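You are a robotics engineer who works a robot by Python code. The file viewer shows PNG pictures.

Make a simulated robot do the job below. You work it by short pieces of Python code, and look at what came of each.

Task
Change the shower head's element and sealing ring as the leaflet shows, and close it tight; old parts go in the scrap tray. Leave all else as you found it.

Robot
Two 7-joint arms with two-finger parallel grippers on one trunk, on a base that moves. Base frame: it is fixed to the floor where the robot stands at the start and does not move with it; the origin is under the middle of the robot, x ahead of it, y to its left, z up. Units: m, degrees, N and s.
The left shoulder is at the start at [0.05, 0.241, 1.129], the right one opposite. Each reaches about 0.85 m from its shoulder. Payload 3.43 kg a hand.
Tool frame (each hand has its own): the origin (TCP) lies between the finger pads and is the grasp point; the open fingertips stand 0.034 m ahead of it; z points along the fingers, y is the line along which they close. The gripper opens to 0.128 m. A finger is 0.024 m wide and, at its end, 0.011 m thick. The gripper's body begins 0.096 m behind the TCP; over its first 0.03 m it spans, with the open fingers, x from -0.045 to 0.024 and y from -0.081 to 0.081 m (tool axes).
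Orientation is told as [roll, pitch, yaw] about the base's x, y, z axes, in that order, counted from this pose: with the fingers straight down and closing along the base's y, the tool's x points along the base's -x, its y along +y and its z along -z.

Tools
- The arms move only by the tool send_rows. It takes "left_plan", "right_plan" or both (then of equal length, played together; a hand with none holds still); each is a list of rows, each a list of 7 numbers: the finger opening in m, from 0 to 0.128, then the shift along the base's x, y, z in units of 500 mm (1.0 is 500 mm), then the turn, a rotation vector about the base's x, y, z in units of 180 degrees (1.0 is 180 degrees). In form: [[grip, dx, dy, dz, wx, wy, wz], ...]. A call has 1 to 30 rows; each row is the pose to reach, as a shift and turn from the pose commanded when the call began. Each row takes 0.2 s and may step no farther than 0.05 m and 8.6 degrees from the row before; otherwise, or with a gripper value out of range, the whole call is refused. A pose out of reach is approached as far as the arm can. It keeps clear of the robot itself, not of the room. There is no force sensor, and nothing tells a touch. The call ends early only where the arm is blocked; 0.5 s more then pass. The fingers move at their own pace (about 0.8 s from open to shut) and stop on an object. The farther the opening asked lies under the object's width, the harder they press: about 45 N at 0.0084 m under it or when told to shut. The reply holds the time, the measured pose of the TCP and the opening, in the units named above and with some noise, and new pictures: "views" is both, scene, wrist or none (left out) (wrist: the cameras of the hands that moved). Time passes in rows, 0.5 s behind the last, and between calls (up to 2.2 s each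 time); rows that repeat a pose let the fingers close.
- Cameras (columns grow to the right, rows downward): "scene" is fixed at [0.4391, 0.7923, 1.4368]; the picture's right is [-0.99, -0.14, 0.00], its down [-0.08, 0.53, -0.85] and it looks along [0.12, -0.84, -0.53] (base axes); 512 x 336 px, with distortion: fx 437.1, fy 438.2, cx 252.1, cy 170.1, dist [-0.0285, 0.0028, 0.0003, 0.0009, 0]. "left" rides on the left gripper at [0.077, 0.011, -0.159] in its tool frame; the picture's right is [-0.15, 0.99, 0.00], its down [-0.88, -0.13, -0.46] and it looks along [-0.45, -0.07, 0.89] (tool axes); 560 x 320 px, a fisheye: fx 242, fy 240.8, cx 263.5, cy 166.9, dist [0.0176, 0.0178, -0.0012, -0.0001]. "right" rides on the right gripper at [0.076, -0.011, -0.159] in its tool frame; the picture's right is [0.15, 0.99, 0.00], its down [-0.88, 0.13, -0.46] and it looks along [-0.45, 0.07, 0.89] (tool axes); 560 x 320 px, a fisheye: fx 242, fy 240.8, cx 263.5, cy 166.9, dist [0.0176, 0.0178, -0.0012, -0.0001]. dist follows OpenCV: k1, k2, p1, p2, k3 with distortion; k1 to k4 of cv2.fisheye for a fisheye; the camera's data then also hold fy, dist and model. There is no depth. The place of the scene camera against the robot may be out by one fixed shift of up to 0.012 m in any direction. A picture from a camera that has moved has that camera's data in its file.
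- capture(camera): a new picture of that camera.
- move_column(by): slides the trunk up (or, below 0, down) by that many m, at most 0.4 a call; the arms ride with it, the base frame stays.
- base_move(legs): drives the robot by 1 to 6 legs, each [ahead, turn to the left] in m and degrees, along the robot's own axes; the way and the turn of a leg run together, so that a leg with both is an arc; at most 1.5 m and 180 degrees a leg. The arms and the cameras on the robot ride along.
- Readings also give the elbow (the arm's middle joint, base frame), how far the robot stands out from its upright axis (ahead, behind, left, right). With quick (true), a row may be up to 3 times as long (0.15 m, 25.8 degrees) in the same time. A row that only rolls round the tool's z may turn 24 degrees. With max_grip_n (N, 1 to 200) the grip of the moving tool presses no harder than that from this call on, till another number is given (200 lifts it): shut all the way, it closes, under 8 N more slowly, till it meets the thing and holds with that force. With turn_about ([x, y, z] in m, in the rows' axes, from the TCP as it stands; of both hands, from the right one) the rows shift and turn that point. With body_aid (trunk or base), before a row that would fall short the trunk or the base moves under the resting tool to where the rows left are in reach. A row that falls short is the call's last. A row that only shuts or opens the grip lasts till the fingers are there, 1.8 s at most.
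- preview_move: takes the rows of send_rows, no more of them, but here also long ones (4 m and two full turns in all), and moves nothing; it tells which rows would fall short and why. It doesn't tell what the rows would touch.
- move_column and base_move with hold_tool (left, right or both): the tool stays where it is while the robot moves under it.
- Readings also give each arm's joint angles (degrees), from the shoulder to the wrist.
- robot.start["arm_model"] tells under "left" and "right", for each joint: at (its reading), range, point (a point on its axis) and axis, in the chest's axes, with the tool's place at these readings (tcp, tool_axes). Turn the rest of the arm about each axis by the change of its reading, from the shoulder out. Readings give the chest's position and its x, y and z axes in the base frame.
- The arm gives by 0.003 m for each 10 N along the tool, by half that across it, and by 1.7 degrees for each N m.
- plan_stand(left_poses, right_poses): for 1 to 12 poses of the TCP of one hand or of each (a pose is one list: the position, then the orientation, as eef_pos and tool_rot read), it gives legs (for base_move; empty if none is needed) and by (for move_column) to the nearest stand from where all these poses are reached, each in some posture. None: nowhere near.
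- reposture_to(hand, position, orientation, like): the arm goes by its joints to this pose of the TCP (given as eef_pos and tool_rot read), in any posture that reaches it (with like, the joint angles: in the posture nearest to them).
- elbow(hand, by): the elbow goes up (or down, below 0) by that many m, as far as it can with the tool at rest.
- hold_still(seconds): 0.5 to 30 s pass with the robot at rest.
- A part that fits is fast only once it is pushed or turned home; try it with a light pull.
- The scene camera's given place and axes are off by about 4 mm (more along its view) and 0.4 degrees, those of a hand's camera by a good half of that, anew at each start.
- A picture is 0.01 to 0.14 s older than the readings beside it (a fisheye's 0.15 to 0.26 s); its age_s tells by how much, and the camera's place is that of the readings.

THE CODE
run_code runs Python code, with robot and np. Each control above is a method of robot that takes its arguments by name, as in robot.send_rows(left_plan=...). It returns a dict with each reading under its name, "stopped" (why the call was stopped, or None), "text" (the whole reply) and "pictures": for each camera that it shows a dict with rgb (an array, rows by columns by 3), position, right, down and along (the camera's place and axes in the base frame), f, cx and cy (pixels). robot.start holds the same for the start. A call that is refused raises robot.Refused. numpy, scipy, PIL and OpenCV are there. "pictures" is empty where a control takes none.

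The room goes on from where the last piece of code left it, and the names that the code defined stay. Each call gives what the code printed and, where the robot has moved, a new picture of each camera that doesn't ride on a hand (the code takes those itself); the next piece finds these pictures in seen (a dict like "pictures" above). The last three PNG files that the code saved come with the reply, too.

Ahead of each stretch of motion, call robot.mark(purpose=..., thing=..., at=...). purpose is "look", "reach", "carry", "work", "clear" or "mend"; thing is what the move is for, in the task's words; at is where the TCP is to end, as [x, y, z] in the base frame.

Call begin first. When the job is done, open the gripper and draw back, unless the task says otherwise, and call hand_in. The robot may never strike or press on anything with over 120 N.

Request:
begin()

```text
The code runs in /workdir/runs/start0.
time: 0.0
left_eef_pos: [0.3353, 0.2875, 1.0791]
left_tool_rot: [-0.1, 0.0, 0.1]
left_width: 0.1279
left_joint angles: [-15.3, 123.9, 39.5, 119.4, -51.8, 90.1, -134.2]
left_elbow: [0.114, 0.4908, 1.3032]
right_eef_pos: [0.3039, -0.0233, 1.2048]
right_tool_rot: [0.0, 0.0, -0.1]
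right_width: 0.128
right_joint angles: [123.3, 12.7, -67.6, 90.6, -53.4, 115.2, -87.0]
right_elbow: [0.3011, -0.2889, 1.301]
trunk travel left (down, up): [-0.3, 0.101]
robot x, y, heading: [-0.0001, 0.0032, -0.1]
stands out: [0.382, 0.28, 0.565, 0.356]
chest position: [-0.0004, 0.0001, 1.1287]
chest axes: [[1.0, 0.0, 0.0], [0.0, 1.0, 0.0], [0.0, 0.0, 1.0]]
at 0 s; pictures: scene
```

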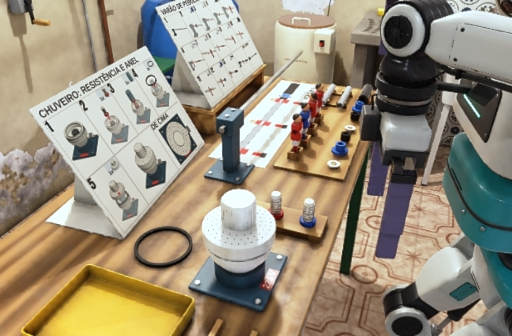

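```python
import numpy as np, cv2, json
from PIL import Image
print(robot.start.keys())
for k,v in robot.start.items():
    if k not in('pictures','text'): print(k,v)
P={}
for c in ['scene','left','right']:
    r=robot.capture(camera=c)
    p=r['pictures'][c]; P[c]=p
    print(c,{k:v for k,v in p.items() if k!='rgb'})
    im=Image.fromarray(p['rgb']); im.resize((im.width*3,im.height*3),Image.LANCZOS).save(f'{c}0.png')
```

```text
dict_keys(['stopped', 'text', 'time', 'left_eef_pos', 'left_tool_rot', 'left_width', 'left_joint angles', 'left_elbow', 'right_eef_pos', 'right_tool_rot', 'right_width', 'right_joint angles', 'right_elbow', 'trunk travel left (down, up)', 'robot x, y, heading', 'stands out', 'chest position', 'chest axes', 'pictures', 'arm_model'])
stopped None
time 0.0
left_eef_pos [0.3353, 0.2875, 1.0791]
left_tool_rot [-0.1, 0.0, 0.1]
left_width 0.1279
left_joint angles [-15.3, 123.9, 39.5, 119.4, -51.8, 90.1, -134.2]
left_elbow [0.114, 0.4908, 1.3032]
right_eef_pos [0.3039, -0.0233, 1.2048]
right_tool_rot [0.0, 0.0, -0.1]
right_width 0.128
right_joint angles [123.3, 12.7, -67.6, 90.6, -53.4, 115.2, -87.0]
right_elbow [0.3011, -0.2889, 1.301]
trunk travel left (down, up) [-0.3, 0.101]
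robot x, y, heading [-0.0001, 0.0032, -0.1]
stands out [0.382, 0.28, 0.565, 0.356]
chest position [-0.0004, 0.0001, 1.1287]
chest axes [[1.0, 0.0, 0.0], [0.0, 1.0, 0.0], [0.0, 0.0, 1.0]]
arm_model {'left': {'at': [-15.26, 123.93, 39.48, 119.36, -51.76, 90.12, -134.21], 'range': [[-66.0, 170.0], [-23.0, 147.0], [-147.0, 147.0], [2.0, 144.0], [-164.0, 164.0], [-115.0, 115.0], [-172.0, 172.0]], 'point': [[0.05, 0.1767, 0.0], [0.05, 0.2411, 0.0], [0.0637, 0.3183, 0.0501], [0.1132, 0.4913, 0.173], [0.1914, 0.4335, 0.1857], [0.3338, 0.2874, 0.1862], [0.3339, 0.2874, 0.1312]], 'axis': [[0.0, -1.0, 0.0], [0.9647, 0.0, -0.2632], [-0.1469, -0.8298, -0.5384], [0.4448, 0.4308, -0.7852], [-0.698, 0.7161, -0.0026], [0.7161, 0.698, 0.0004], [-0.0006, 0.0001, 1.0]], 'slides': [False, False, False, False, False, False, False], 'tcp': [0.334, 0.2874, -0.0498], 'tool_axes': [[-1.0, -0.001, -0.0006], [-0.001, 1.0, -0.0001], [0.0006, -0.0001, -1.0]]}, 'right': {'at': [123.3, 12.74, -67.57, 90.6, -53.37, 115.16, -86.98], 'range': [[-66.0, 170.0], [-23.0, 147.0], [-147.0, 147.0], [2.0, 144.0], [-164.0, 164.0], [-115.0, 115.0], [-172.0, 172.0]], 'point': [[0.05, -0.1768, 0.0], [0.05, -0.2412, 0.0], [0.1258, -0.2617, 0.0498], [0.3019, -0.2915, 0.1746], [0.3137, -0.2089, 0.2262], [0.3039, -0.0245, 0.313], [0.3039, -0.0245, 0.258]], 'axis': [[0.0, -1.0, 0.0], [0.549, 0.0, -0.8358], [0.8152, -0.2204, 0.5355], [-0.5778, -0.3722, 0.7264], [-0.0477, 0.9038, 0.4252], [-0.9986, -0.0527, 0.0001], [-0.0001, 0.0001, -1.0]], 'slides': [False, False, False, False, False, False, False], 'tcp': [0.3039, -0.0245, 0.077], 'tool_axes': [[-1.0, -0.0001, 0.0001], [-0.0001, 1.0, 0.0001], [-0.0001, 0.0001, -1.0]]}}
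scene {'position': array([0.4391, 0.7923, 1.4368]), 'right': array([-0.9894, -0.145 ,  0.    ]), 'down': array([-0.077 ,  0.5252, -0.8475]), 'along': array([ 0.1229, -0.8385, -0.5308]), 'f': 437.1, 'cx': 252.1, 'cy': 170.1, 'fy': 438.2, 'dist': array([-0.0285,  0.0028,  0.0003,  0.0009,  0.    ]), 'model': 'radial', 'age_s': 0.128}
left {'position': array([0.2587, 0.2991, 1.2375]), 'right': array([1.441e-01, 9.896e-01, 3.000e-04]), 'down': array([ 0.8813, -0.1285,  0.4547]), 'along': array([ 0.45  , -0.0652, -0.8907]), 'f': 242.0, 'cx': 263.5, 'cy': 166.9, 'fy': 240.8, 'dist': array([ 0.0176,  0.0178, -0.0012, -0.0001]), 'model': 'fisheye', 'age_s': 0.178}
right {'position': array([ 0.2273, -0.0355,  1.3657]), 'right': array([-0.1457,  0.9893,  0.0012]), 'down': array([0.8809, 0.1291, 0.4555]), 'along': array([ 0.4504,  0.0674, -0.8903]), 'f': 242.0, 'cx': 263.5, 'cy': 166.9, 'fy': 240.8, 'dist': array([ 0.0176,  0.0178, -0.0012, -0.0001]), 'model': 'fisheye', 'age_s': 0.156}
at 0 s; pictures: scene0.png, left0.png, right0.png
```

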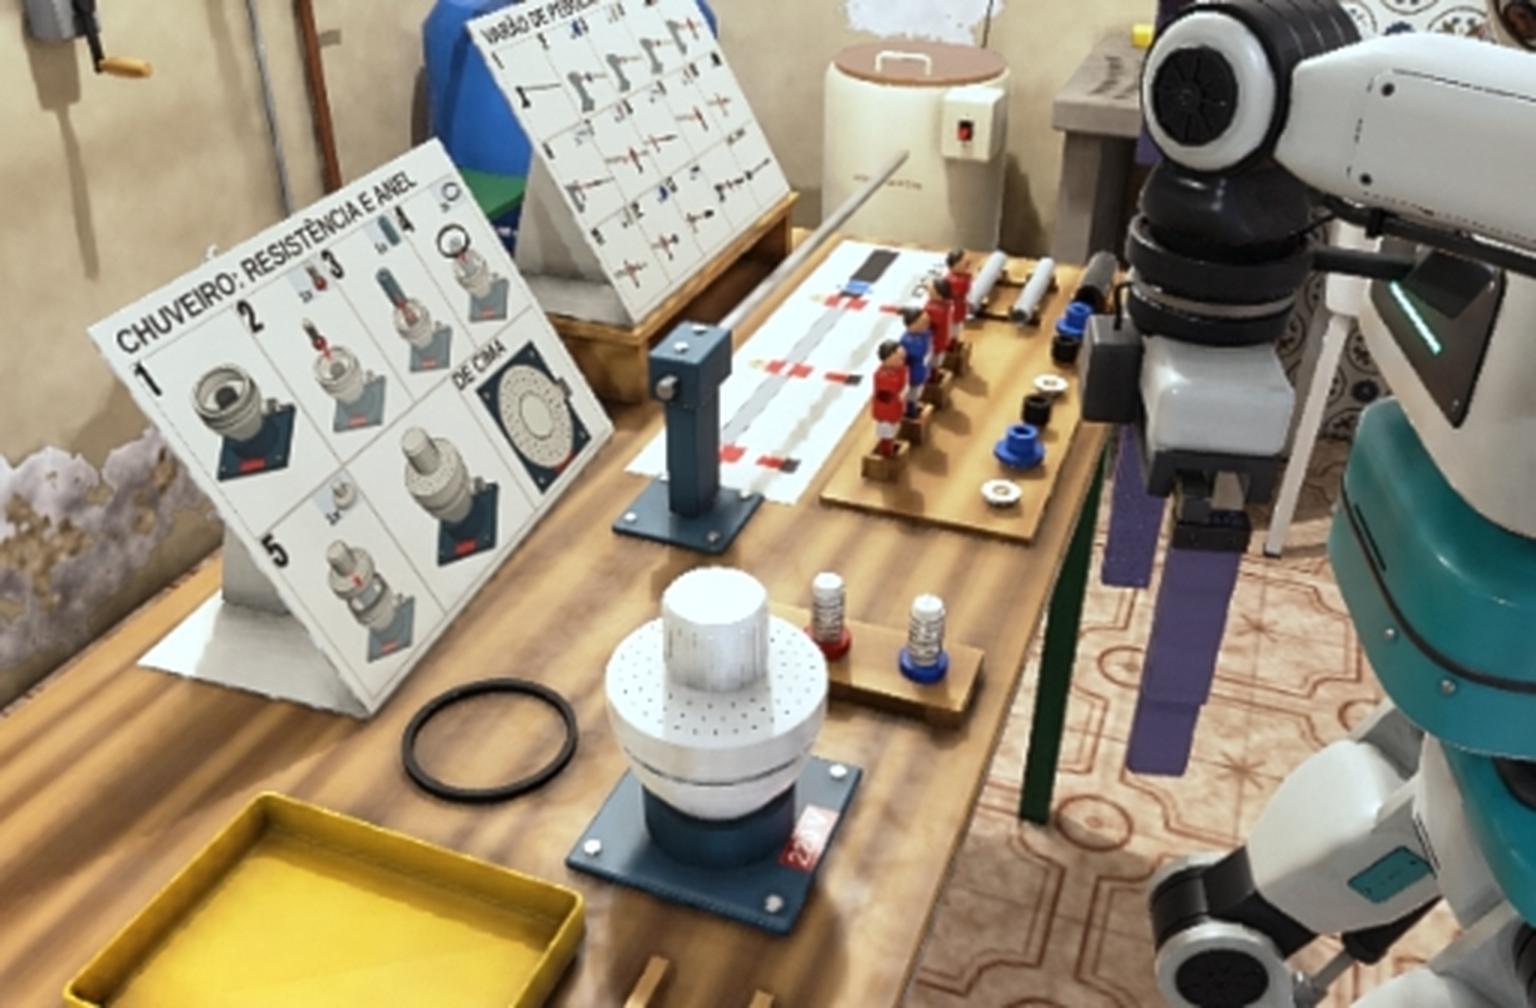

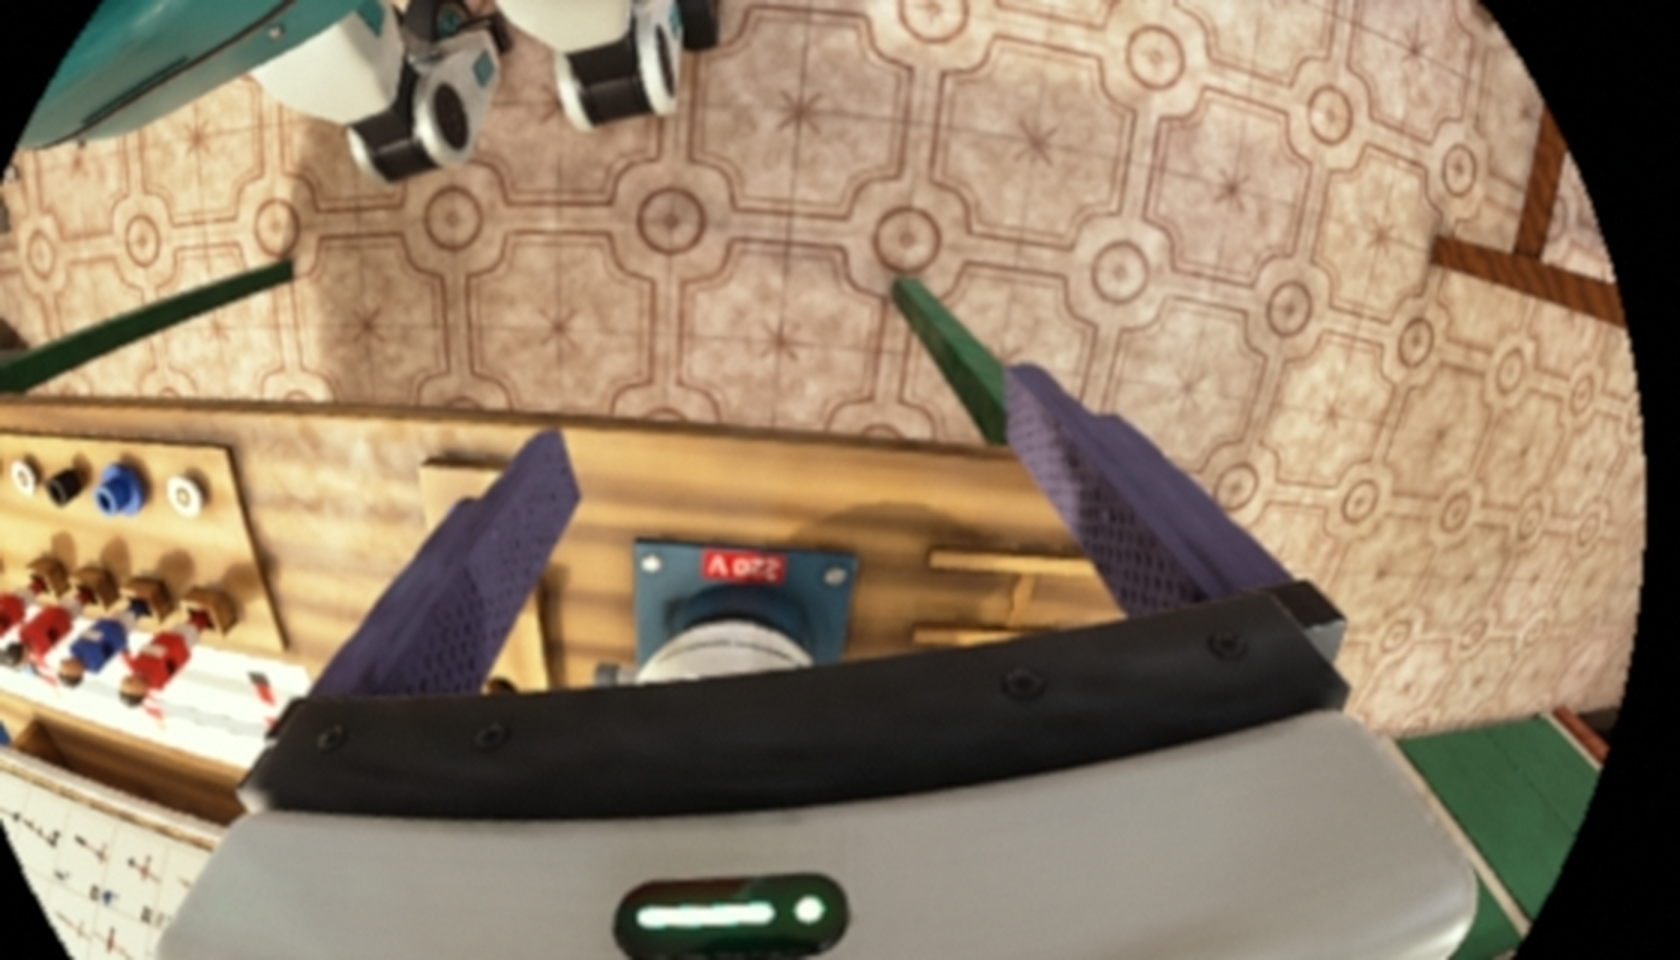

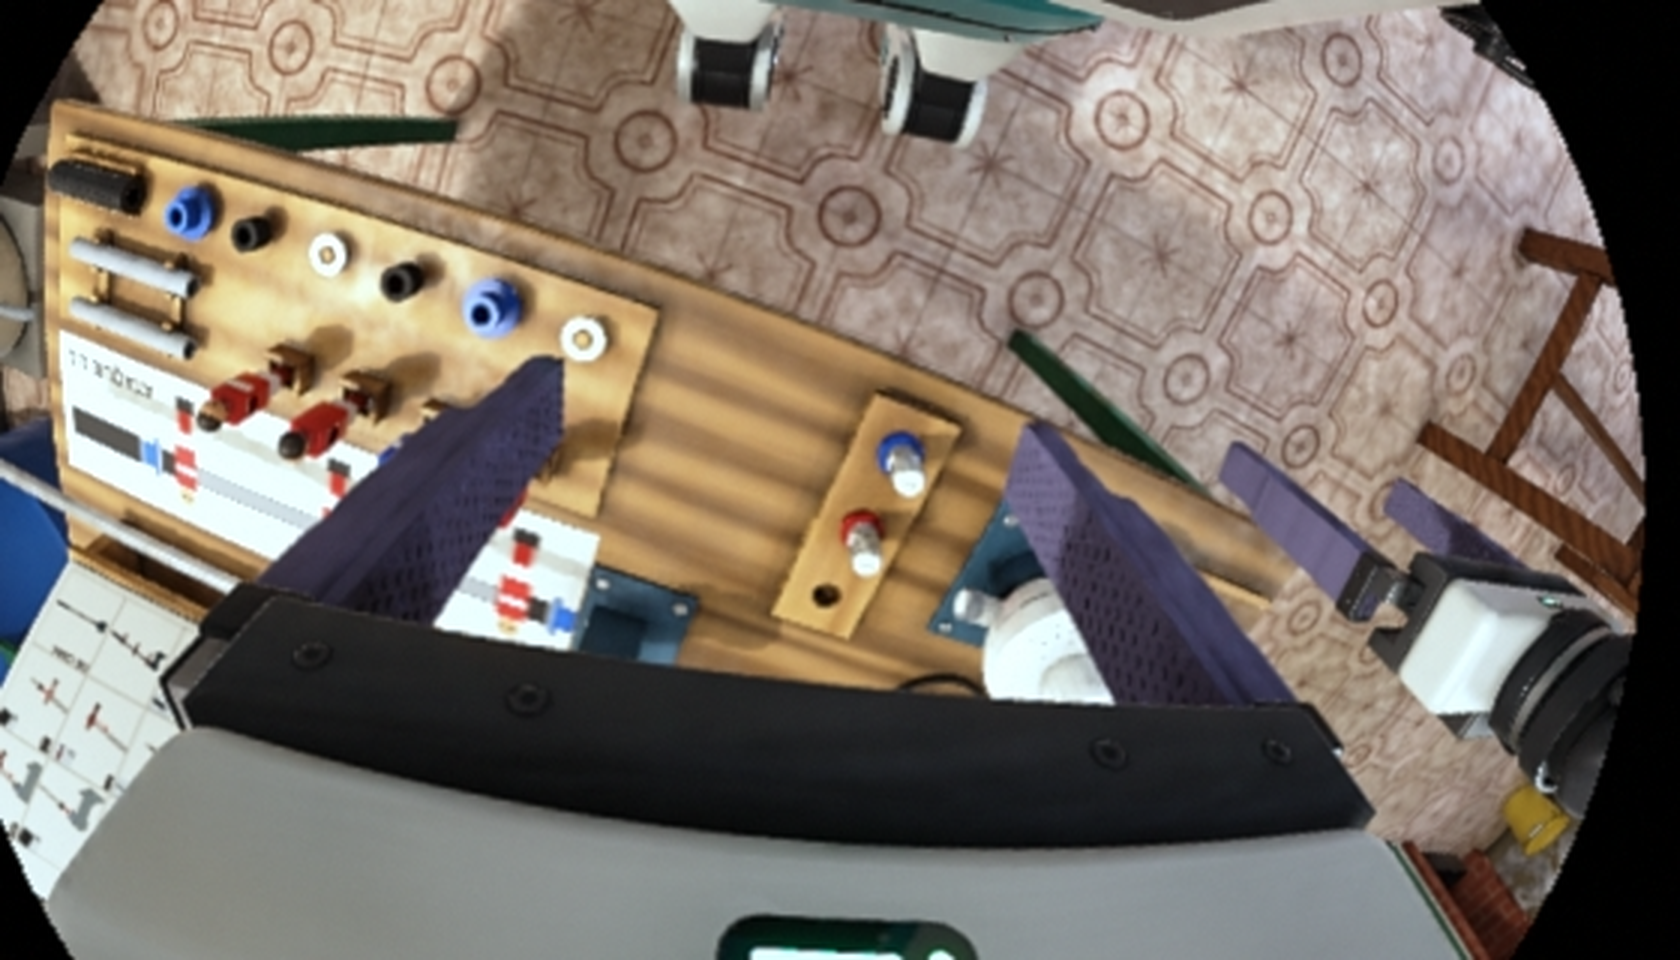

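```python
def avg(c,n=8):
    ps=[robot.capture(camera=c)['pictures'][c] for _ in range(n)]
    p=dict(ps[-1]); p['rgb']=np.mean([q['rgb'].astype(float) for q in ps],0)
    return p
S0=avg('scene',16)
img=S0['rgb'].astype(np.float32)
src=np.float32([[88,328],[440,138],[613,430],[368,716]])/3-0.33
dst=np.float32([[0,0],[1500,0],[1500,1050],[0,1050]])
H=cv2.getPerspectiveTransform(src,dst)
w=cv2.warpPerspective(img,H,(1500,1050),flags=cv2.INTER_LANCZOS4)
Image.fromarray(w.clip(0,255).astype(np.uint8)).save('leaf.png')
def crop(p,box,s,name):
    a=p['rgb'][box[1]:box[3],box[0]:box[2]].astype(np.float32)
    a=cv2.resize(a,None,fx=s,fy=s,interpolation=cv2.INTER_LANCZOS4)
    Image.fromarray(a.clip(0,255).astype(np.uint8)).save(name)
crop(S0,(20,40,210,245),6,'leaf2.png')
crop(S0,(120,170,340,336),6,'head.png')
print(robot.capture(camera='scene')['time'])
```

```text
Traceback (most recent call last):
  File "code2", line 19, in <module>
    print(robot.capture(camera='scene')['time'])
          ~~~~~~~~~~~~~~~~~~~~~~~~~~~~~^^^^^^^^
KeyError: 'time'
at 0 s; pictures: leaf.png, leaf2.png, head.png
```

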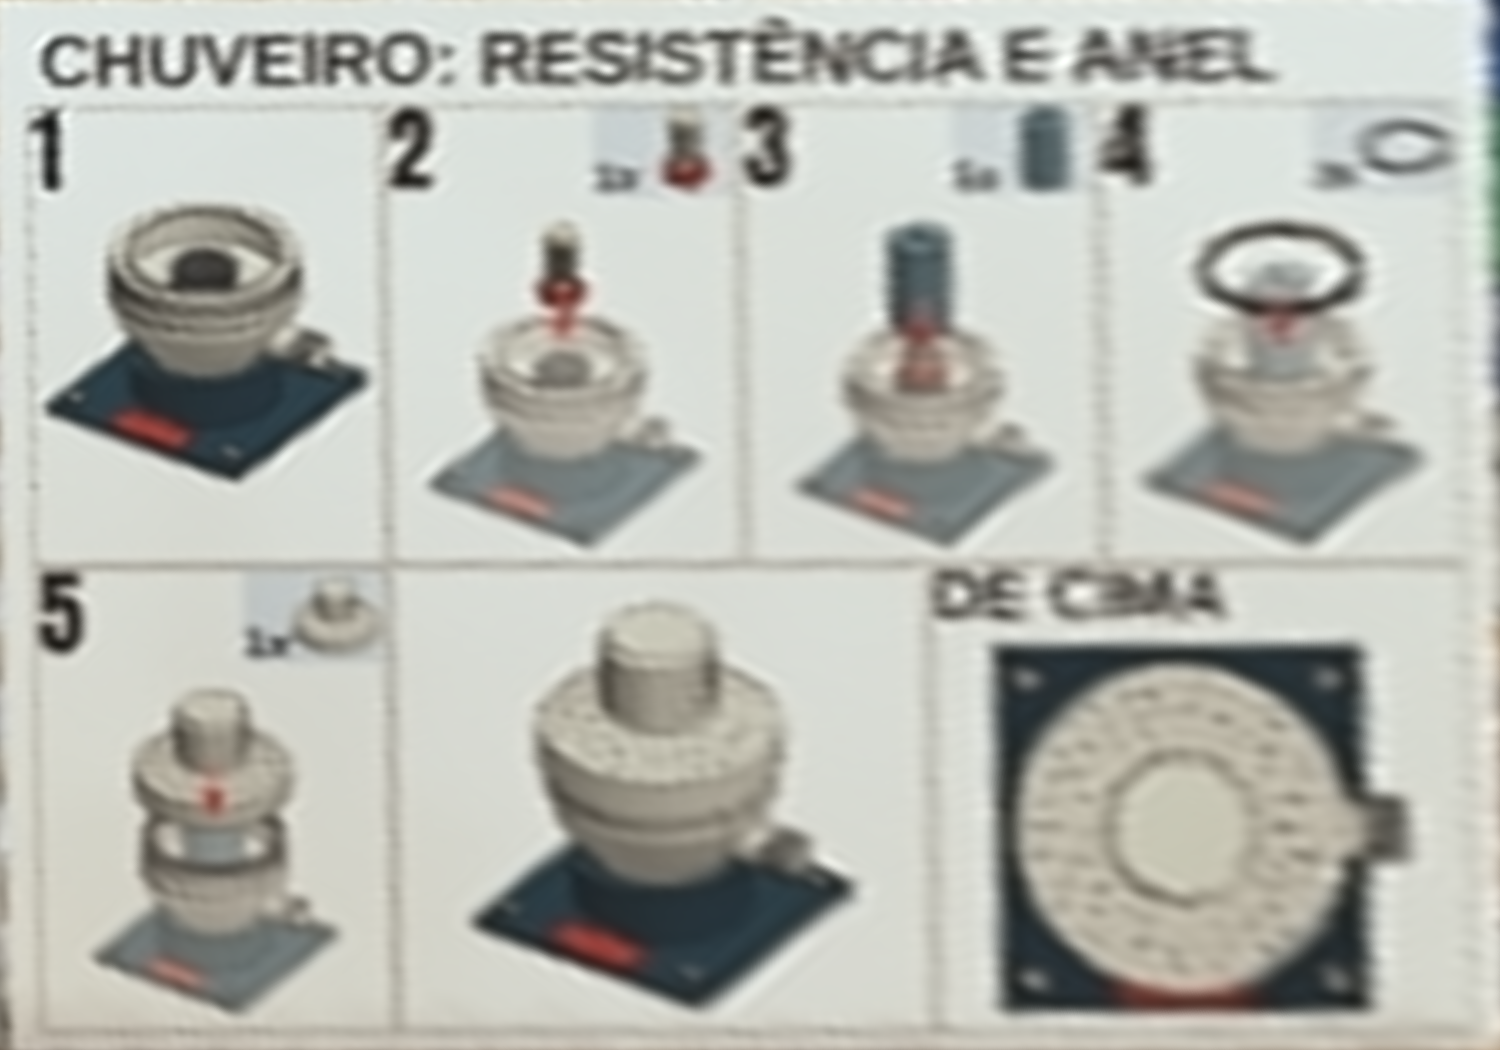

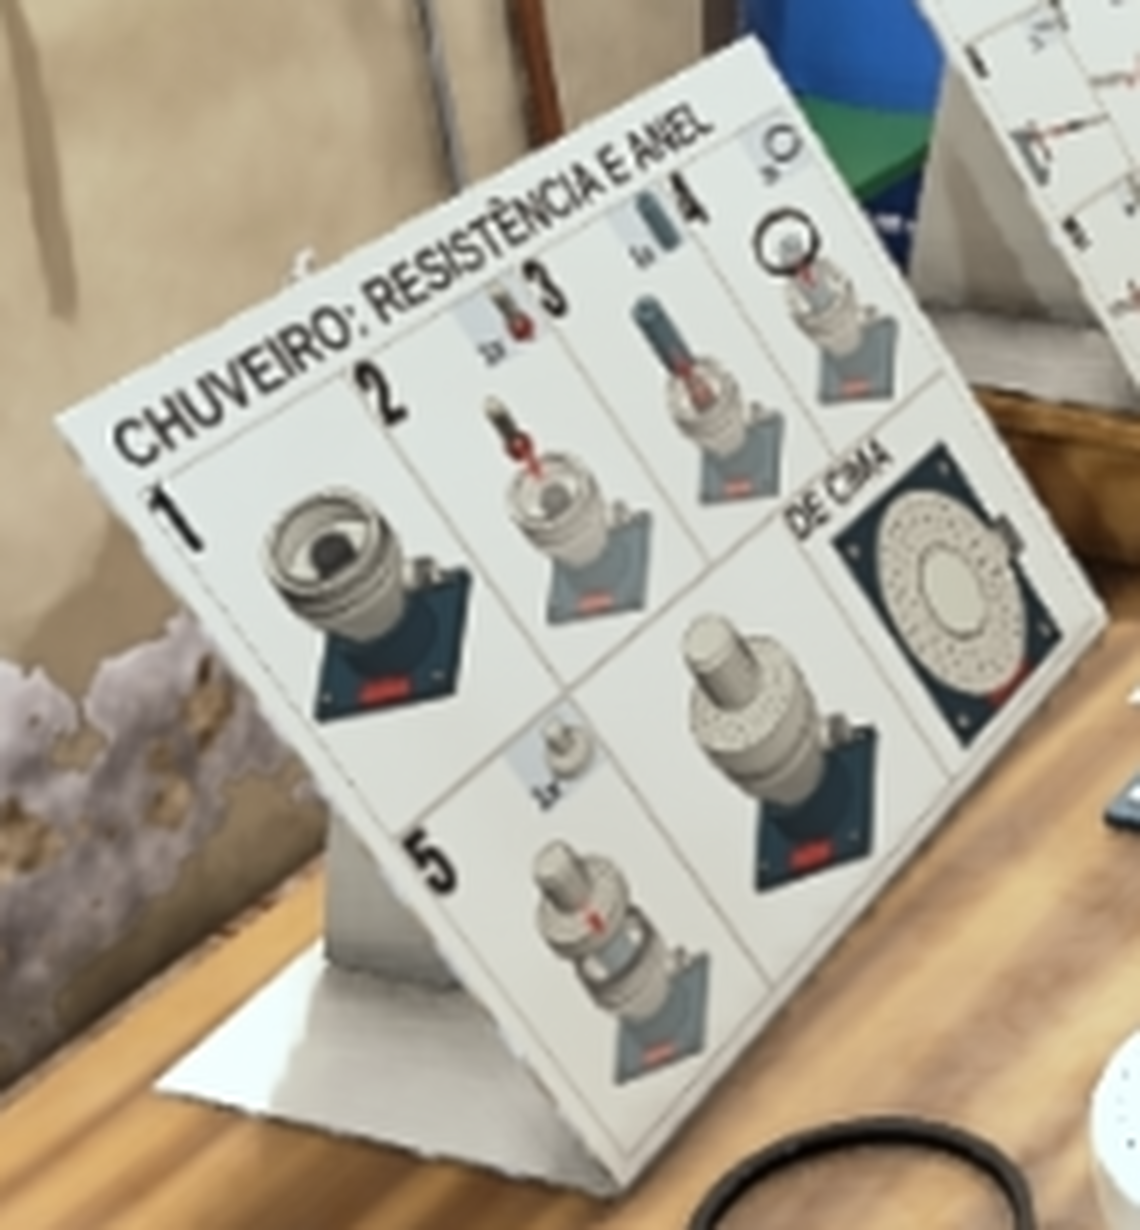

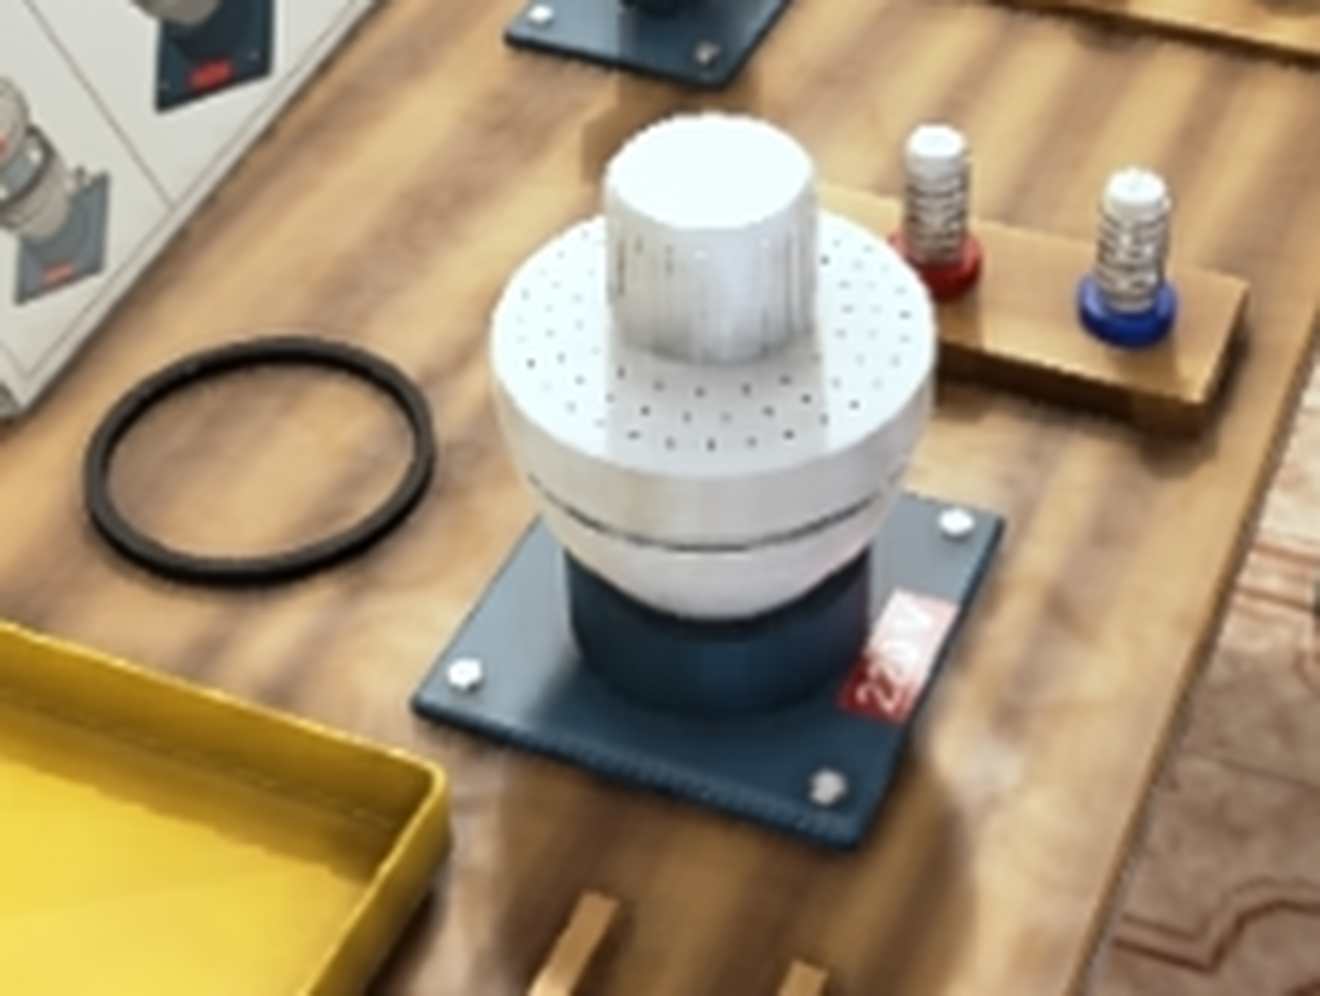

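```python
from scipy.spatial.transform import Rotation as Rot
from scipy.optimize import least_squares
def Km(p): return np.array([[p['f'],0,p['cx']],[0,p['fy'],p['cy']],[0,0,1.]])
def Rm(p):
    R=np.array([p['right'],p['down'],p['along']],float)
    u,s,vt=np.linalg.svd(R); return u@vt
def proj(p,X):
    X=np.atleast_2d(np.array(X,float)); c=(X-p['position'])@Rm(p).T
    d=np.array(p['dist'],float)
    if p['model']=='fisheye':
        r=np.hypot(c[:,0],c[:,1]); th=np.arctan2(r,c[:,2])
        td=th*(1+d[0]*th**2+d[1]*th**4+d[2]*th**6+d[3]*th**8)
        s=td/np.maximum(r,1e-12)
        return np.c_[p['f']*c[:,0]*s+p['cx'],p['fy']*c[:,1]*s+p['cy']]
    uv,_=cv2.projectPoints(c.reshape(-1,1,3),np.zeros(3),np.zeros(3),Km(p),d)
    return uv.reshape(-1,2)
def ray(p,uv):
    uv=np.atleast_2d(np.array(uv,float)); d=np.array(p['dist'],float)
    if p['model']=='fisheye':
        x=(uv[:,0]-p['cx'])/p['f']; y=(uv[:,1]-p['cy'])/p['fy']; td=np.hypot(x,y); th=td.copy()
        for _ in range(20):
            th=td/(1+d[0]*th**2+d[1]*th**4+d[2]*th**6+d[3]*th**8)
        s=np.sin(th)/np.maximum(td,1e-12); c=np.c_[x*s,y*s,np.cos(th)]
    else:
        n=cv2.undistortPoints(uv.reshape(-1,1,2),Km(p),d).reshape(-1,2); c=np.c_[n,np.ones(len(n))]
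        c/=np.linalg.norm(c,axis=1)[:,None]
    return c@Rm(p)
def onz(p,uv,z):
    r=ray(p,uv); t=(z-p['position'][2])/r[:,2]; return p['position']+r*t[:,None]
def tri(obs):
    A=np.zeros((3,3));b=np.zeros(3)
    for p,uv in obs:
        r=ray(p,uv)[0]; M=np.eye(3)-np.outer(r,r); A+=M; b+=M@p['position']
    X=np.linalg.solve(A,b)
    return X,[np.round(proj(p,X)[0]-uv,1) for p,uv in obs]
def zoom(p,box,s,name,pts=None,grid=10,gamma=1.0):
    a=p['rgb'][box[1]:box[3],box[0]:box[2]].astype(np.float32)
    a=cv2.resize(a,None,fx=s,fy=s,interpolation=cv2.INTER_CUBIC).clip(0,255)
    a=(255*(a/255)**gamma).astype(np.uint8).copy()
    f=lambda u,v:(int(round((u-box[0]+.5)*s-.5)),int(round((v-box[1]+.5)*s-.5)))
    if grid:
        for u in range(-(-box[0]//grid)*grid,box[2],grid):
            x=f(u,0)[0]; cv2.line(a,(x,0),(x,8),(0,255,0),1); cv2.putText(a,str(u),(x-12,20),0,.4,(0,255,0),1)
        for v in range(-(-box[1]//grid)*grid,box[3],grid):
            y=f(0,v)[1]; cv2.line(a,(0,y),(8,y),(0,255,0),1); cv2.putText(a,str(v),(10,y+4),0,.4,(0,255,0),1)
    if pts is not None:
        for q in proj(p,pts): cv2.circle(a,f(*q),1,(255,0,255),-1)
    Image.fromarray(a).save(name)
L0=avg('left',12); R0=avg('right',12)
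zoom(L0,(130,130,390,240),6,'a.png')
zoom(R0,(240,110,440,240),7,'b.png')
zoom(S0,(180,180,340,336),7,'c.png')
```

```text
at 0 s; pictures: a.png, b.png, c.png
```

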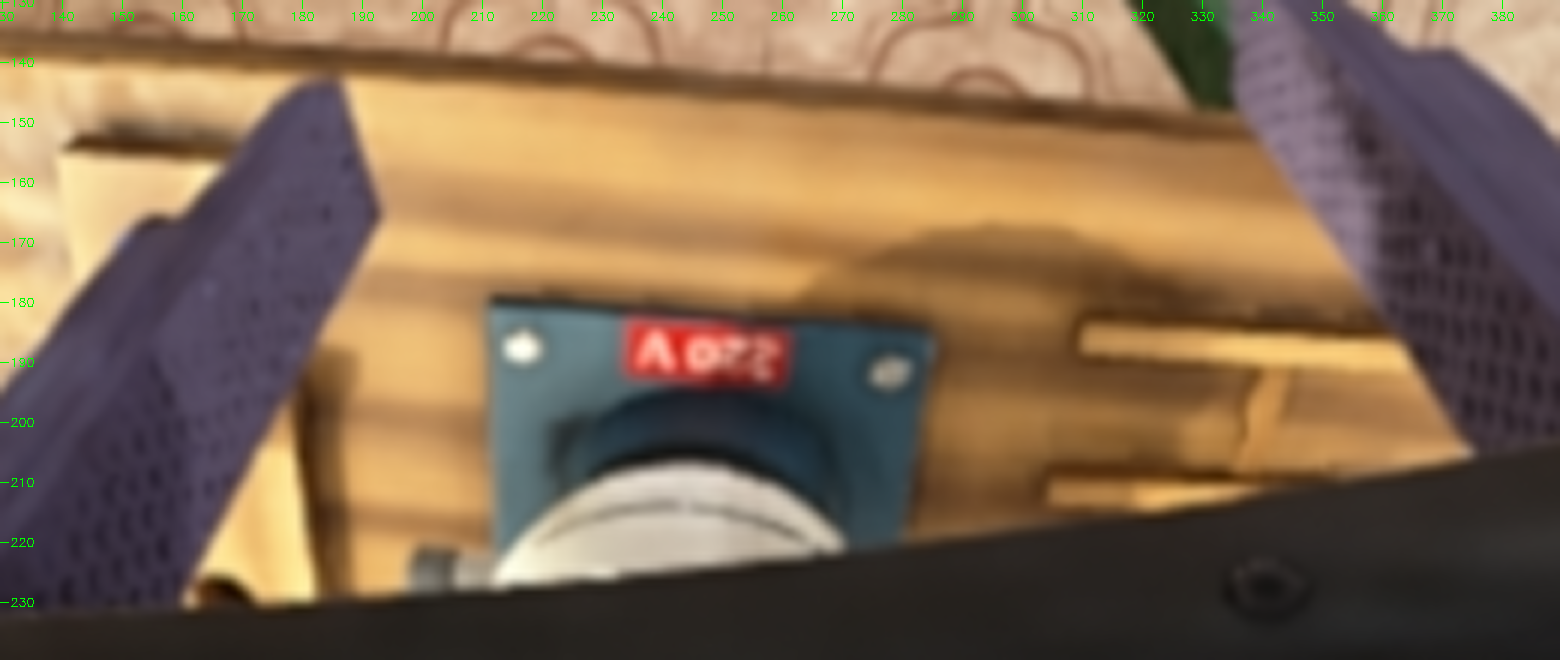

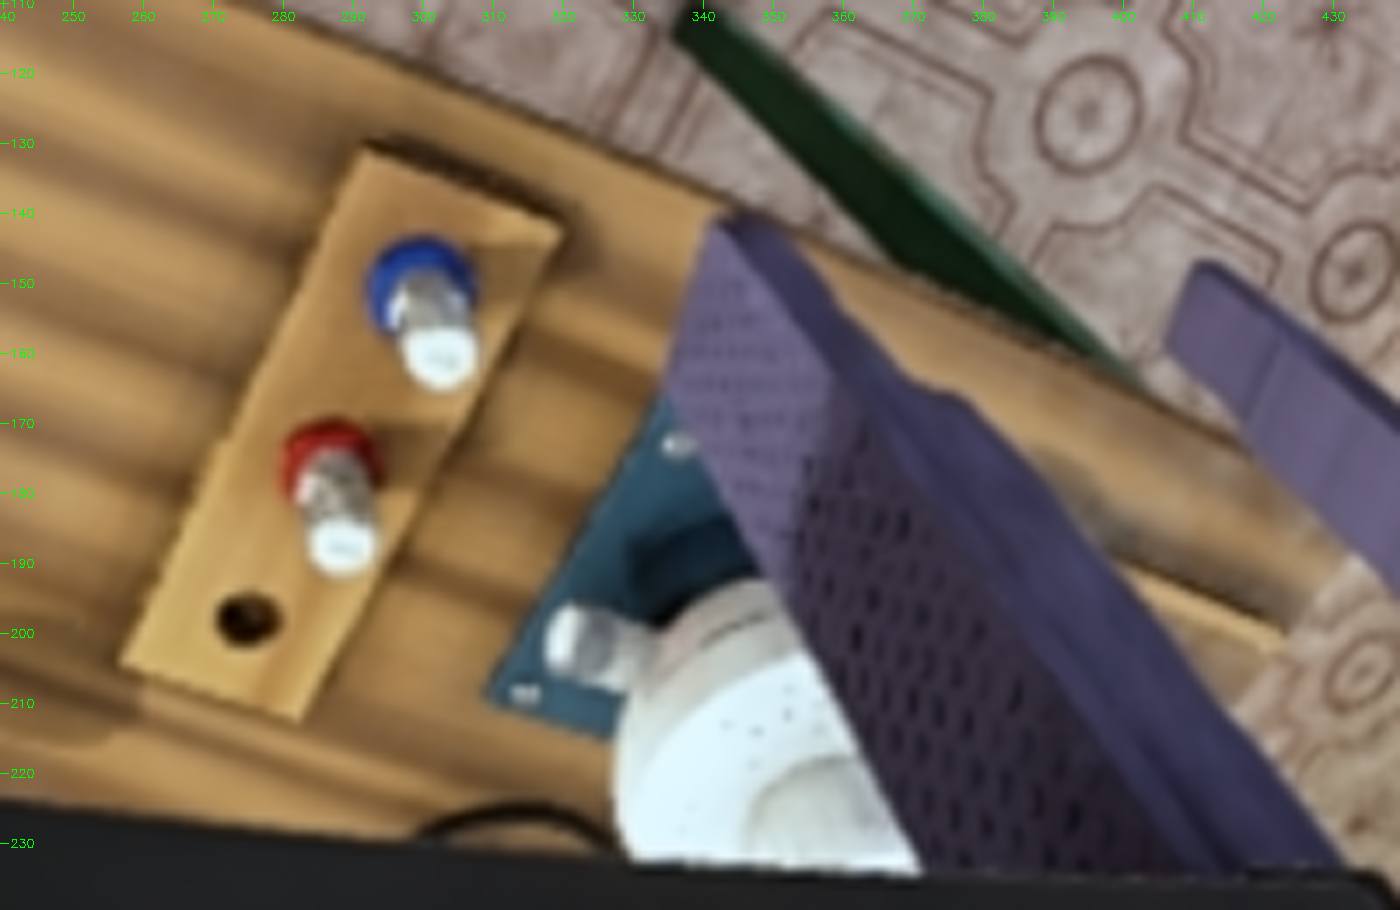

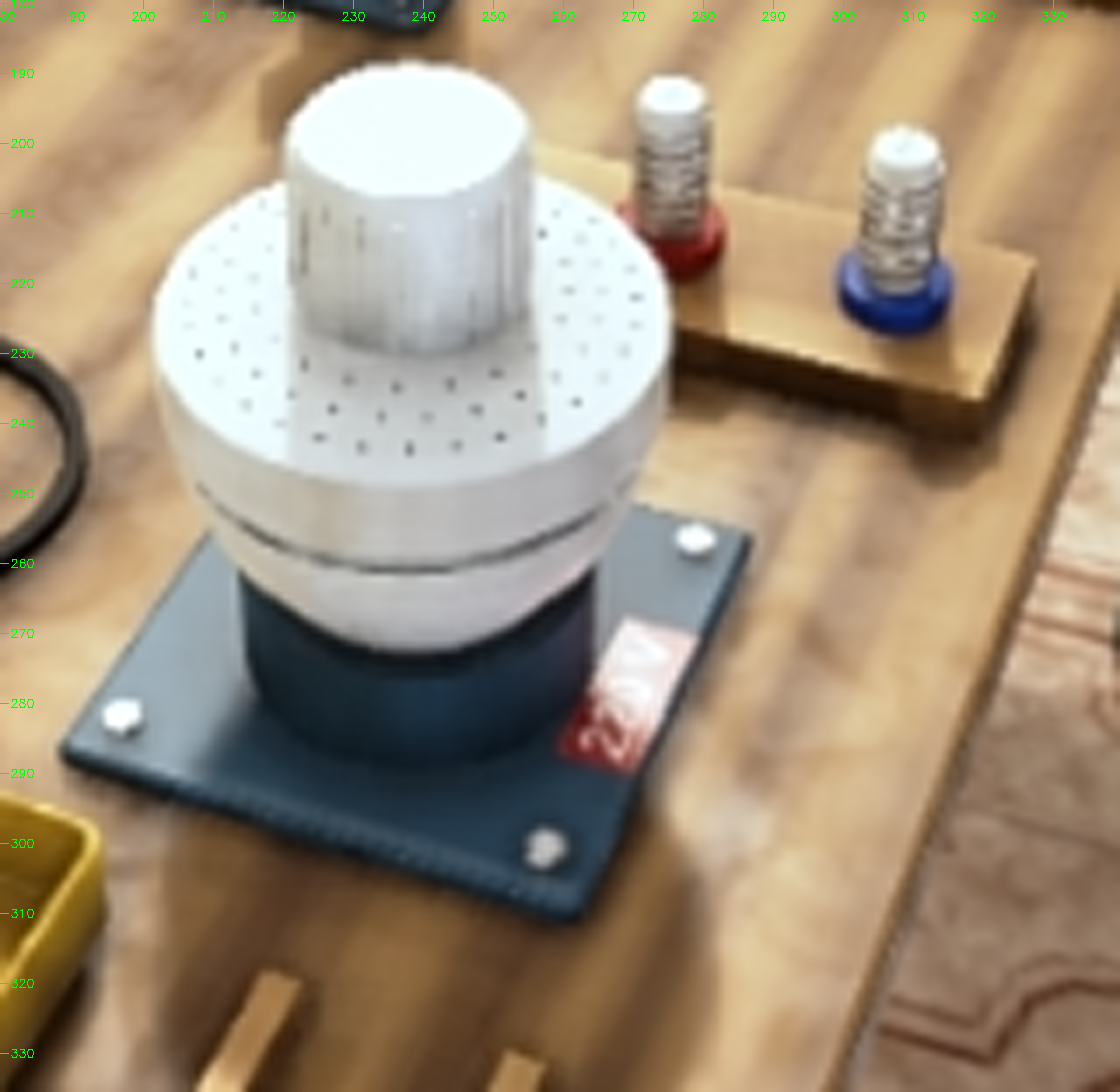

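```python
def Z(box,s): return lambda x,y:np.array([box[0]+(x+.5)/s-.5,box[1]+(y+.5)/s-.5])
a=Z((130,130),6); b=Z((240,110),7); c=Z((180,180),7)
T={
'bolt -x-y':[(L0,a(522,347)),(R0,b(678,444)),(S0,c(694,539))],
'bolt -x+y':[(L0,a(889,372)),(S0,c(545,847))],
'blue top':[(R0,b(442,360)),(S0,c(905,150))],
'red top':[(R0,b(342,548)),(S0,c(673,95))],
'board c1':[(L0,a(60,155)),(R0,b(365,155)),(S0,c(1035,262))],
'board c2':[(R0,b(562,235)),(S0,c(982,398))],
'rail1':[(L0,a(1083,338)),(S0,c(527,1056))],
'rail2':[(L0,a(1049,492)),(S0,c(285,978))],
'plate c':[(L0,a(490,307)),(S0,c(752,537))],
'plate c2':[(L0,a(936,338)),(S0,c(578,905))],
}
np.set_printoptions(precision=4,suppress=True,linewidth=150)
for k,o in T.items(): print(k,*tri(o))
```

```text
bolt -x-y [0.4763 0.1808 0.8624] [array([ 0.3, -0.9]), array([-0.5,  1.2]), array([0.9, 0.2])]
bolt -x+y [0.5037 0.2902 0.8612] [array([-0.,  0.]), array([0., 0.])]
blue top [0.4285 0.0759 0.9205] [array([-0.2,  0.5]), array([0.5, 0.3])]
red top [0.4967 0.0591 0.9208] [array([-0.2,  0.5]), array([0.5, 0.3])]
board c1 [0.3878 0.0509 0.8659] [array([-0.3, -1.2]), array([-0.1,  1. ]), array([-0.1,  0. ])]
board c2 [0.402  0.1184 0.868 ] [array([-0.1,  0.3]), array([0.3, 0.2])]
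rail1 [0.4996 0.3508 0.8621] [array([ 0. , -0.1]), array([-0.1, -0.1])]
rail2 [0.5579 0.3372 0.8617] [array([ 0.1, -0.2]), array([-0.2, -0.2])]
plate c [0.4636 0.1728 0.859 ] [array([ 0.2, -0.5]), array([-0.3, -0.4])]
plate c2 [0.4937 0.3059 0.8606] [array([ 0., -0.]), array([-0., -0.])]
at 0 s; pictures: none, as the robot has not moved
```

```python
print('bolt3',onz(S0,c(122,717),0.8615),'bolt4',onz(R0,b(525,693),0.8615), onz(S0,c(694,539),0.8615), onz(S0,c(545,847),0.8615))
def circ(cx,cy,z,r,n=72):
    t=np.linspace(0,2*np.pi,n,endpoint=False); return np.c_[cx+r*np.cos(t),cy+r*np.sin(t),np.full(n,z)]
def fitc(p,uvs,z):
    X=onz(p,uvs,z)[:,:2]; A=np.c_[2*X,np.ones(len(X))]; s=np.linalg.lstsq(A,(X**2).sum(1),rcond=None)[0]
    r=np.sqrt(s[2]+s[0]**2+s[1]**2); return s[:2],r,np.std(np.linalg.norm(X-s[:2],axis=1))
top=[c(*q) for q in [(286,140),(300,103),(350,70),(410,61),(470,71),(520,105),(531,135),(500,175),(410,197),(330,181)]]
pl=[c(*q) for q in [(153,320),(175,255),(230,205),(600,205),(650,255),(672,320),(645,395),(560,460),(410,487),(270,460),(185,395)]]
for z in [0.97,0.98,0.99,1.0,1.01,1.02,1.03,1.04]: print(z,fitc(S0,top,z),fitc(S0,pl,z))
zoom(S0,(0,205,230,336),6,'a.png')
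```

```text
bolt3 [[0.6147 0.2647 0.8615]] bolt4 [[0.5856 0.154  0.8615]] [[0.4782 0.1796 0.8615]] [[0.5036 0.2905 0.8615]]
0.97 (array([0.5589, 0.1528]), np.float64(0.031018222840771856), np.float64(0.0007142910641021698)) (array([0.545 , 0.2263]), np.float64(0.0622625310765482), np.float64(0.000730374371640892))
0.98 (array([0.5564, 0.1665]), np.float64(0.03035373649028647), np.float64(0.0006989891989757328)) (array([0.5427, 0.2384]), np.float64(0.060928715072337034), np.float64(0.0007147279626511551))
0.99 (array([0.5538, 0.1802]), np.float64(0.029689250139797084), np.float64(0.0006836873338492812)) (array([0.5404, 0.2505]), np.float64(0.05959489906812907), np.float64(0.0006990815536614133))
1.0 (array([0.5512, 0.1939]), np.float64(0.029024763789308083), np.float64(0.0006683854687228525)) (array([0.5382, 0.2627]), np.float64(0.05826108306392424), np.float64(0.0006834351446716972))
1.01 (array([0.5487, 0.2076]), np.float64(0.028360277438819918), np.float64(0.00065308360359642)) (array([0.5359, 0.2748]), np.float64(0.056927267059710025), np.float64(0.000667788735681965))
1.02 (array([0.5461, 0.2213]), np.float64(0.0276957910883319), np.float64(0.0006377817384699536)) (array([0.5336, 0.2869]), np.float64(0.05559345105549623), np.float64(0.0006521423266922224))
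1.03 (array([0.5435, 0.235 ]), np.float64(0.027031304737843403), np.float64(0.0006224798733435145)) (array([0.5313, 0.299 ]), np.float64(0.05425963505128647), np.float64(0.0006364959177024698))
1.04 (array([0.541 , 0.2487]), np.float64(0.026366818387355835), np.float64(0.0006071780082170938)) (array([0.5291, 0.3112]), np.float64(0.05292581904707843), np.float64(0.0006208495087127447))
at 0 s; pictures: a.png
```

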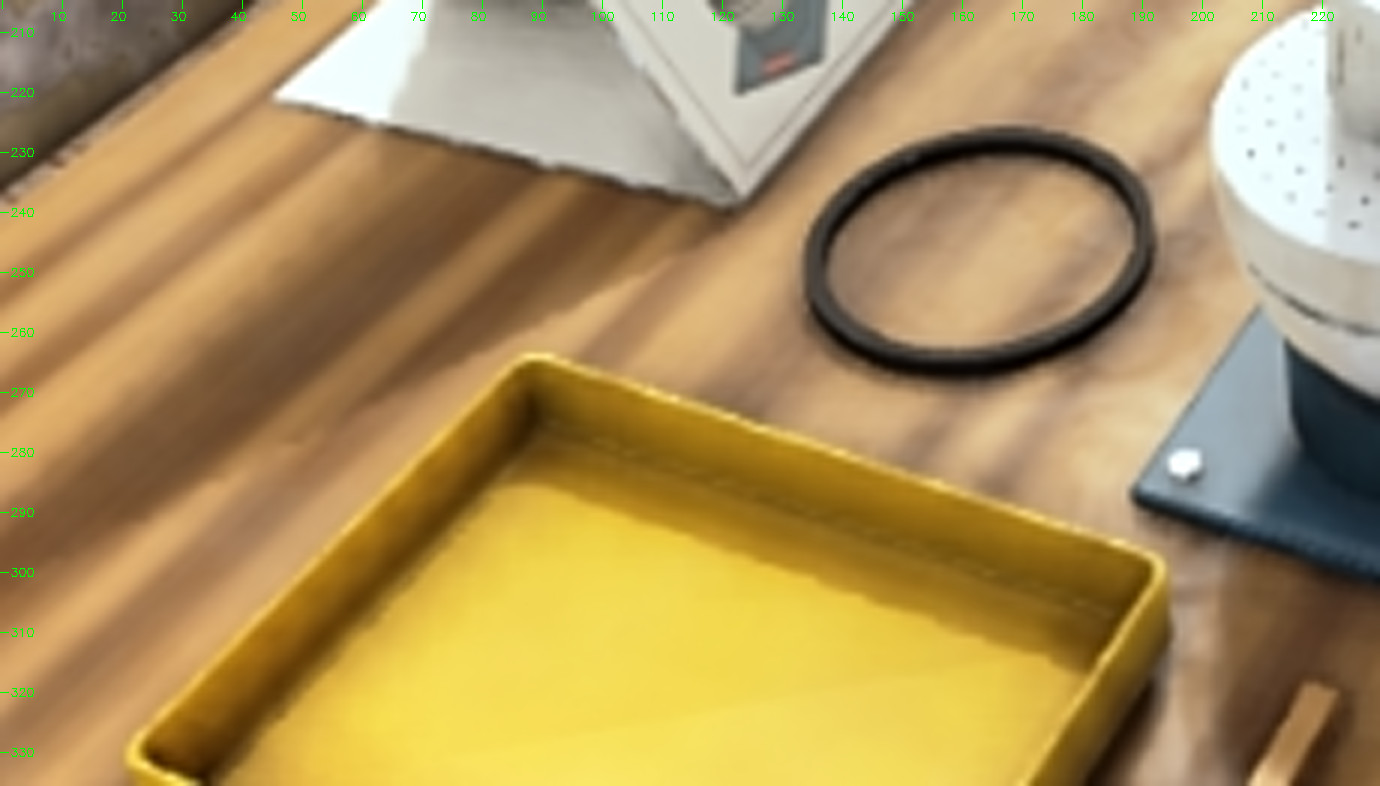

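```python
d=Z((0,205),6)
ro=[d(*q) for q in [(803,265),(825,205),(900,150),(1010,126),(1100,150),(1155,230),(1125,310),(1040,362),(950,377),(850,345)]]
ri=[d(*q) for q in [(828,265),(850,210),(915,170),(1010,152),(1090,172),(1133,230),(1105,293),(1030,338),(950,350),(865,325)]]
print(fitc(S0,ro,0.853),fitc(S0,ri,0.853))
print('tray',onz(S0,[d(530,348),d(1175,560),d(118,755)],0.88))
print('tray floor',onz(S0,[d(535,425),d(1130,617)],0.852))
print('leaflet foot',onz(S0,[d(745,205),np.array([613,430])/3],0.85))
print('board hole',onz(R0,b(248,618),0.868), onz(R0,[b(120,662),b(300,720)],0.868))
print('bench edge',onz(S0,[c(835,1090),c(1119,290)],0.85))
H0=np.array([0.5455,0.2223])
for yaw in [-180,-135,-90,-45,0,45,90,135]:
    print(yaw,robot.plan_stand(left_poses=[[*H0,1.0,0,0,yaw]]), robot.plan_stand(right_poses=[[*H0,1.0,0,0,yaw]]))
```

```text
(array([0.7078, 0.1723]), np.float64(0.05929816228108352), np.float64(0.0014425438904411328)) (array([0.7078, 0.173 ]), np.float64(0.04883056158290421), np.float64(0.0007849969485095707))
tray [[0.8156 0.2656 0.88  ]
 [0.603  0.3161 0.88  ]
 [0.8534 0.4194 0.88  ]]
tray floor [[0.8179 0.2701 0.852 ]
 [0.6185 0.3141 0.852 ]]
leaflet foot [[ 0.7948  0.162   0.85  ]
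 [ 0.728  -0.2548  0.85  ]]
board hole [[0.561  0.0432 0.868 ]] [[0.5868 0.0007 0.868 ]
 [0.604  0.0702 0.868 ]]
bench edge [[0.4306 0.3407 0.85  ]
 [0.3609 0.0404 0.85  ]]
-180 {'stopped': None, 'text': 'legs: [[0.075, 0.0]]\nby: 0.0', 'legs': [[0.075, 0.0]], 'by': 0.0, 'pictures': {}} {'stopped': None, 'text': 'legs: [[0.0, 45.0], [0.2121, 0.0], [0.0, -45.0]]\nby: 0.0', 'legs': [[0.0, 45.0], [0.2121, 0.0], [0.0, -45.0]], 'by': 0.0, 'pictures': {}}
-135 {'stopped': None, 'text': 'legs: [[0.075, 0.0]]\nby: 0.0', 'legs': [[0.075, 0.0]], 'by': 0.0, 'pictures': {}} {'stopped': None, 'text': 'legs: [[0.0, 45.0], [0.2121, 0.0], [0.0, -45.0]]\nby: 0.0', 'legs': [[0.0, 45.0], [0.2121, 0.0], [0.0, -45.0]], 'by': 0.0, 'pictures': {}}
-90 {'stopped': None, 'text': 'legs: [[0.075, 0.0]]\nby: 0.0', 'legs': [[0.075, 0.0]], 'by': 0.0, 'pictures': {}} {'stopped': None, 'text': 'legs: [[0.0, 45.0], [0.2121, 0.0], [0.0, -45.0]]\nby: 0.0', 'legs': [[0.0, 45.0], [0.2121, 0.0], [0.0, -45.0]], 'by': 0.0, 'pictures': {}}
-45 {'stopped': None, 'text': 'legs: [[0.075, 0.0]]\nby: 0.0', 'legs': [[0.075, 0.0]], 'by': 0.0, 'pictures': {}} {'stopped': None, 'text': 'legs: [[0.0, 45.0], [0.2121, 0.0], [0.0, -45.0]]\nby: 0.0', 'legs': [[0.0, 45.0], [0.2121, 0.0], [0.0, -45.0]], 'by': 0.0, 'pictures': {}}
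0 {'stopped': None, 'text': 'legs: [[0.075, 0.0]]\nby: 0.0', 'legs': [[0.075, 0.0]], 'by': 0.0, 'pictures': {}} {'stopped': None, 'text': 'legs: [[0.0, 45.0], [0.2121, 0.0], [0.0, -45.0]]\nby: 0.0', 'legs': [[0.0, 45.0], [0.2121, 0.0], [0.0, -45.0]], 'by': 0.0, 'pictures': {}}
45 {'stopped': None, 'text': 'legs: [[0.075, 0.0]]\nby: 0.0', 'legs': [[0.075, 0.0]], 'by': 0.0, 'pictures': {}} {'stopped': None, 'text': 'legs: [[0.0, 45.0], [0.2121, 0.0], [0.0, -45.0]]\nby: 0.0', 'legs': [[0.0, 45.0], [0.2121, 0.0], [0.0, -45.0]], 'by': 0.0, 'pictures': {}}
90 {'stopped': None, 'text': 'legs: [[0.075, 0.0]]\nby: 0.0', 'legs': [[0.075, 0.0]], 'by': 0.0, 'pictures': {}} {'stopped': None, 'text': 'legs: [[0.0, 45.0], [0.2121, 0.0], [0.0, -45.0]]\nby: 0.0', 'legs': [[0.0, 45.0], [0.2121, 0.0], [0.0, -45.0]], 'by': 0.0, 'pictures': {}}
135 {'stopped': None, 'text': 'legs: [[0.075, 0.0]]\nby: 0.0', 'legs': [[0.075, 0.0]], 'by': 0.0, 'pictures': {}} {'stopped': None, 'text': 'legs: [[0.0, 45.0], [0.2121, 0.0], [0.0, -45.0]]\nby: 0.0', 'legs': [[0.0, 45.0], [0.2121, 0.0], [0.0, -45.0]], 'by': 0.0, 'pictures': {}}
at 0 s; pictures: scene
```

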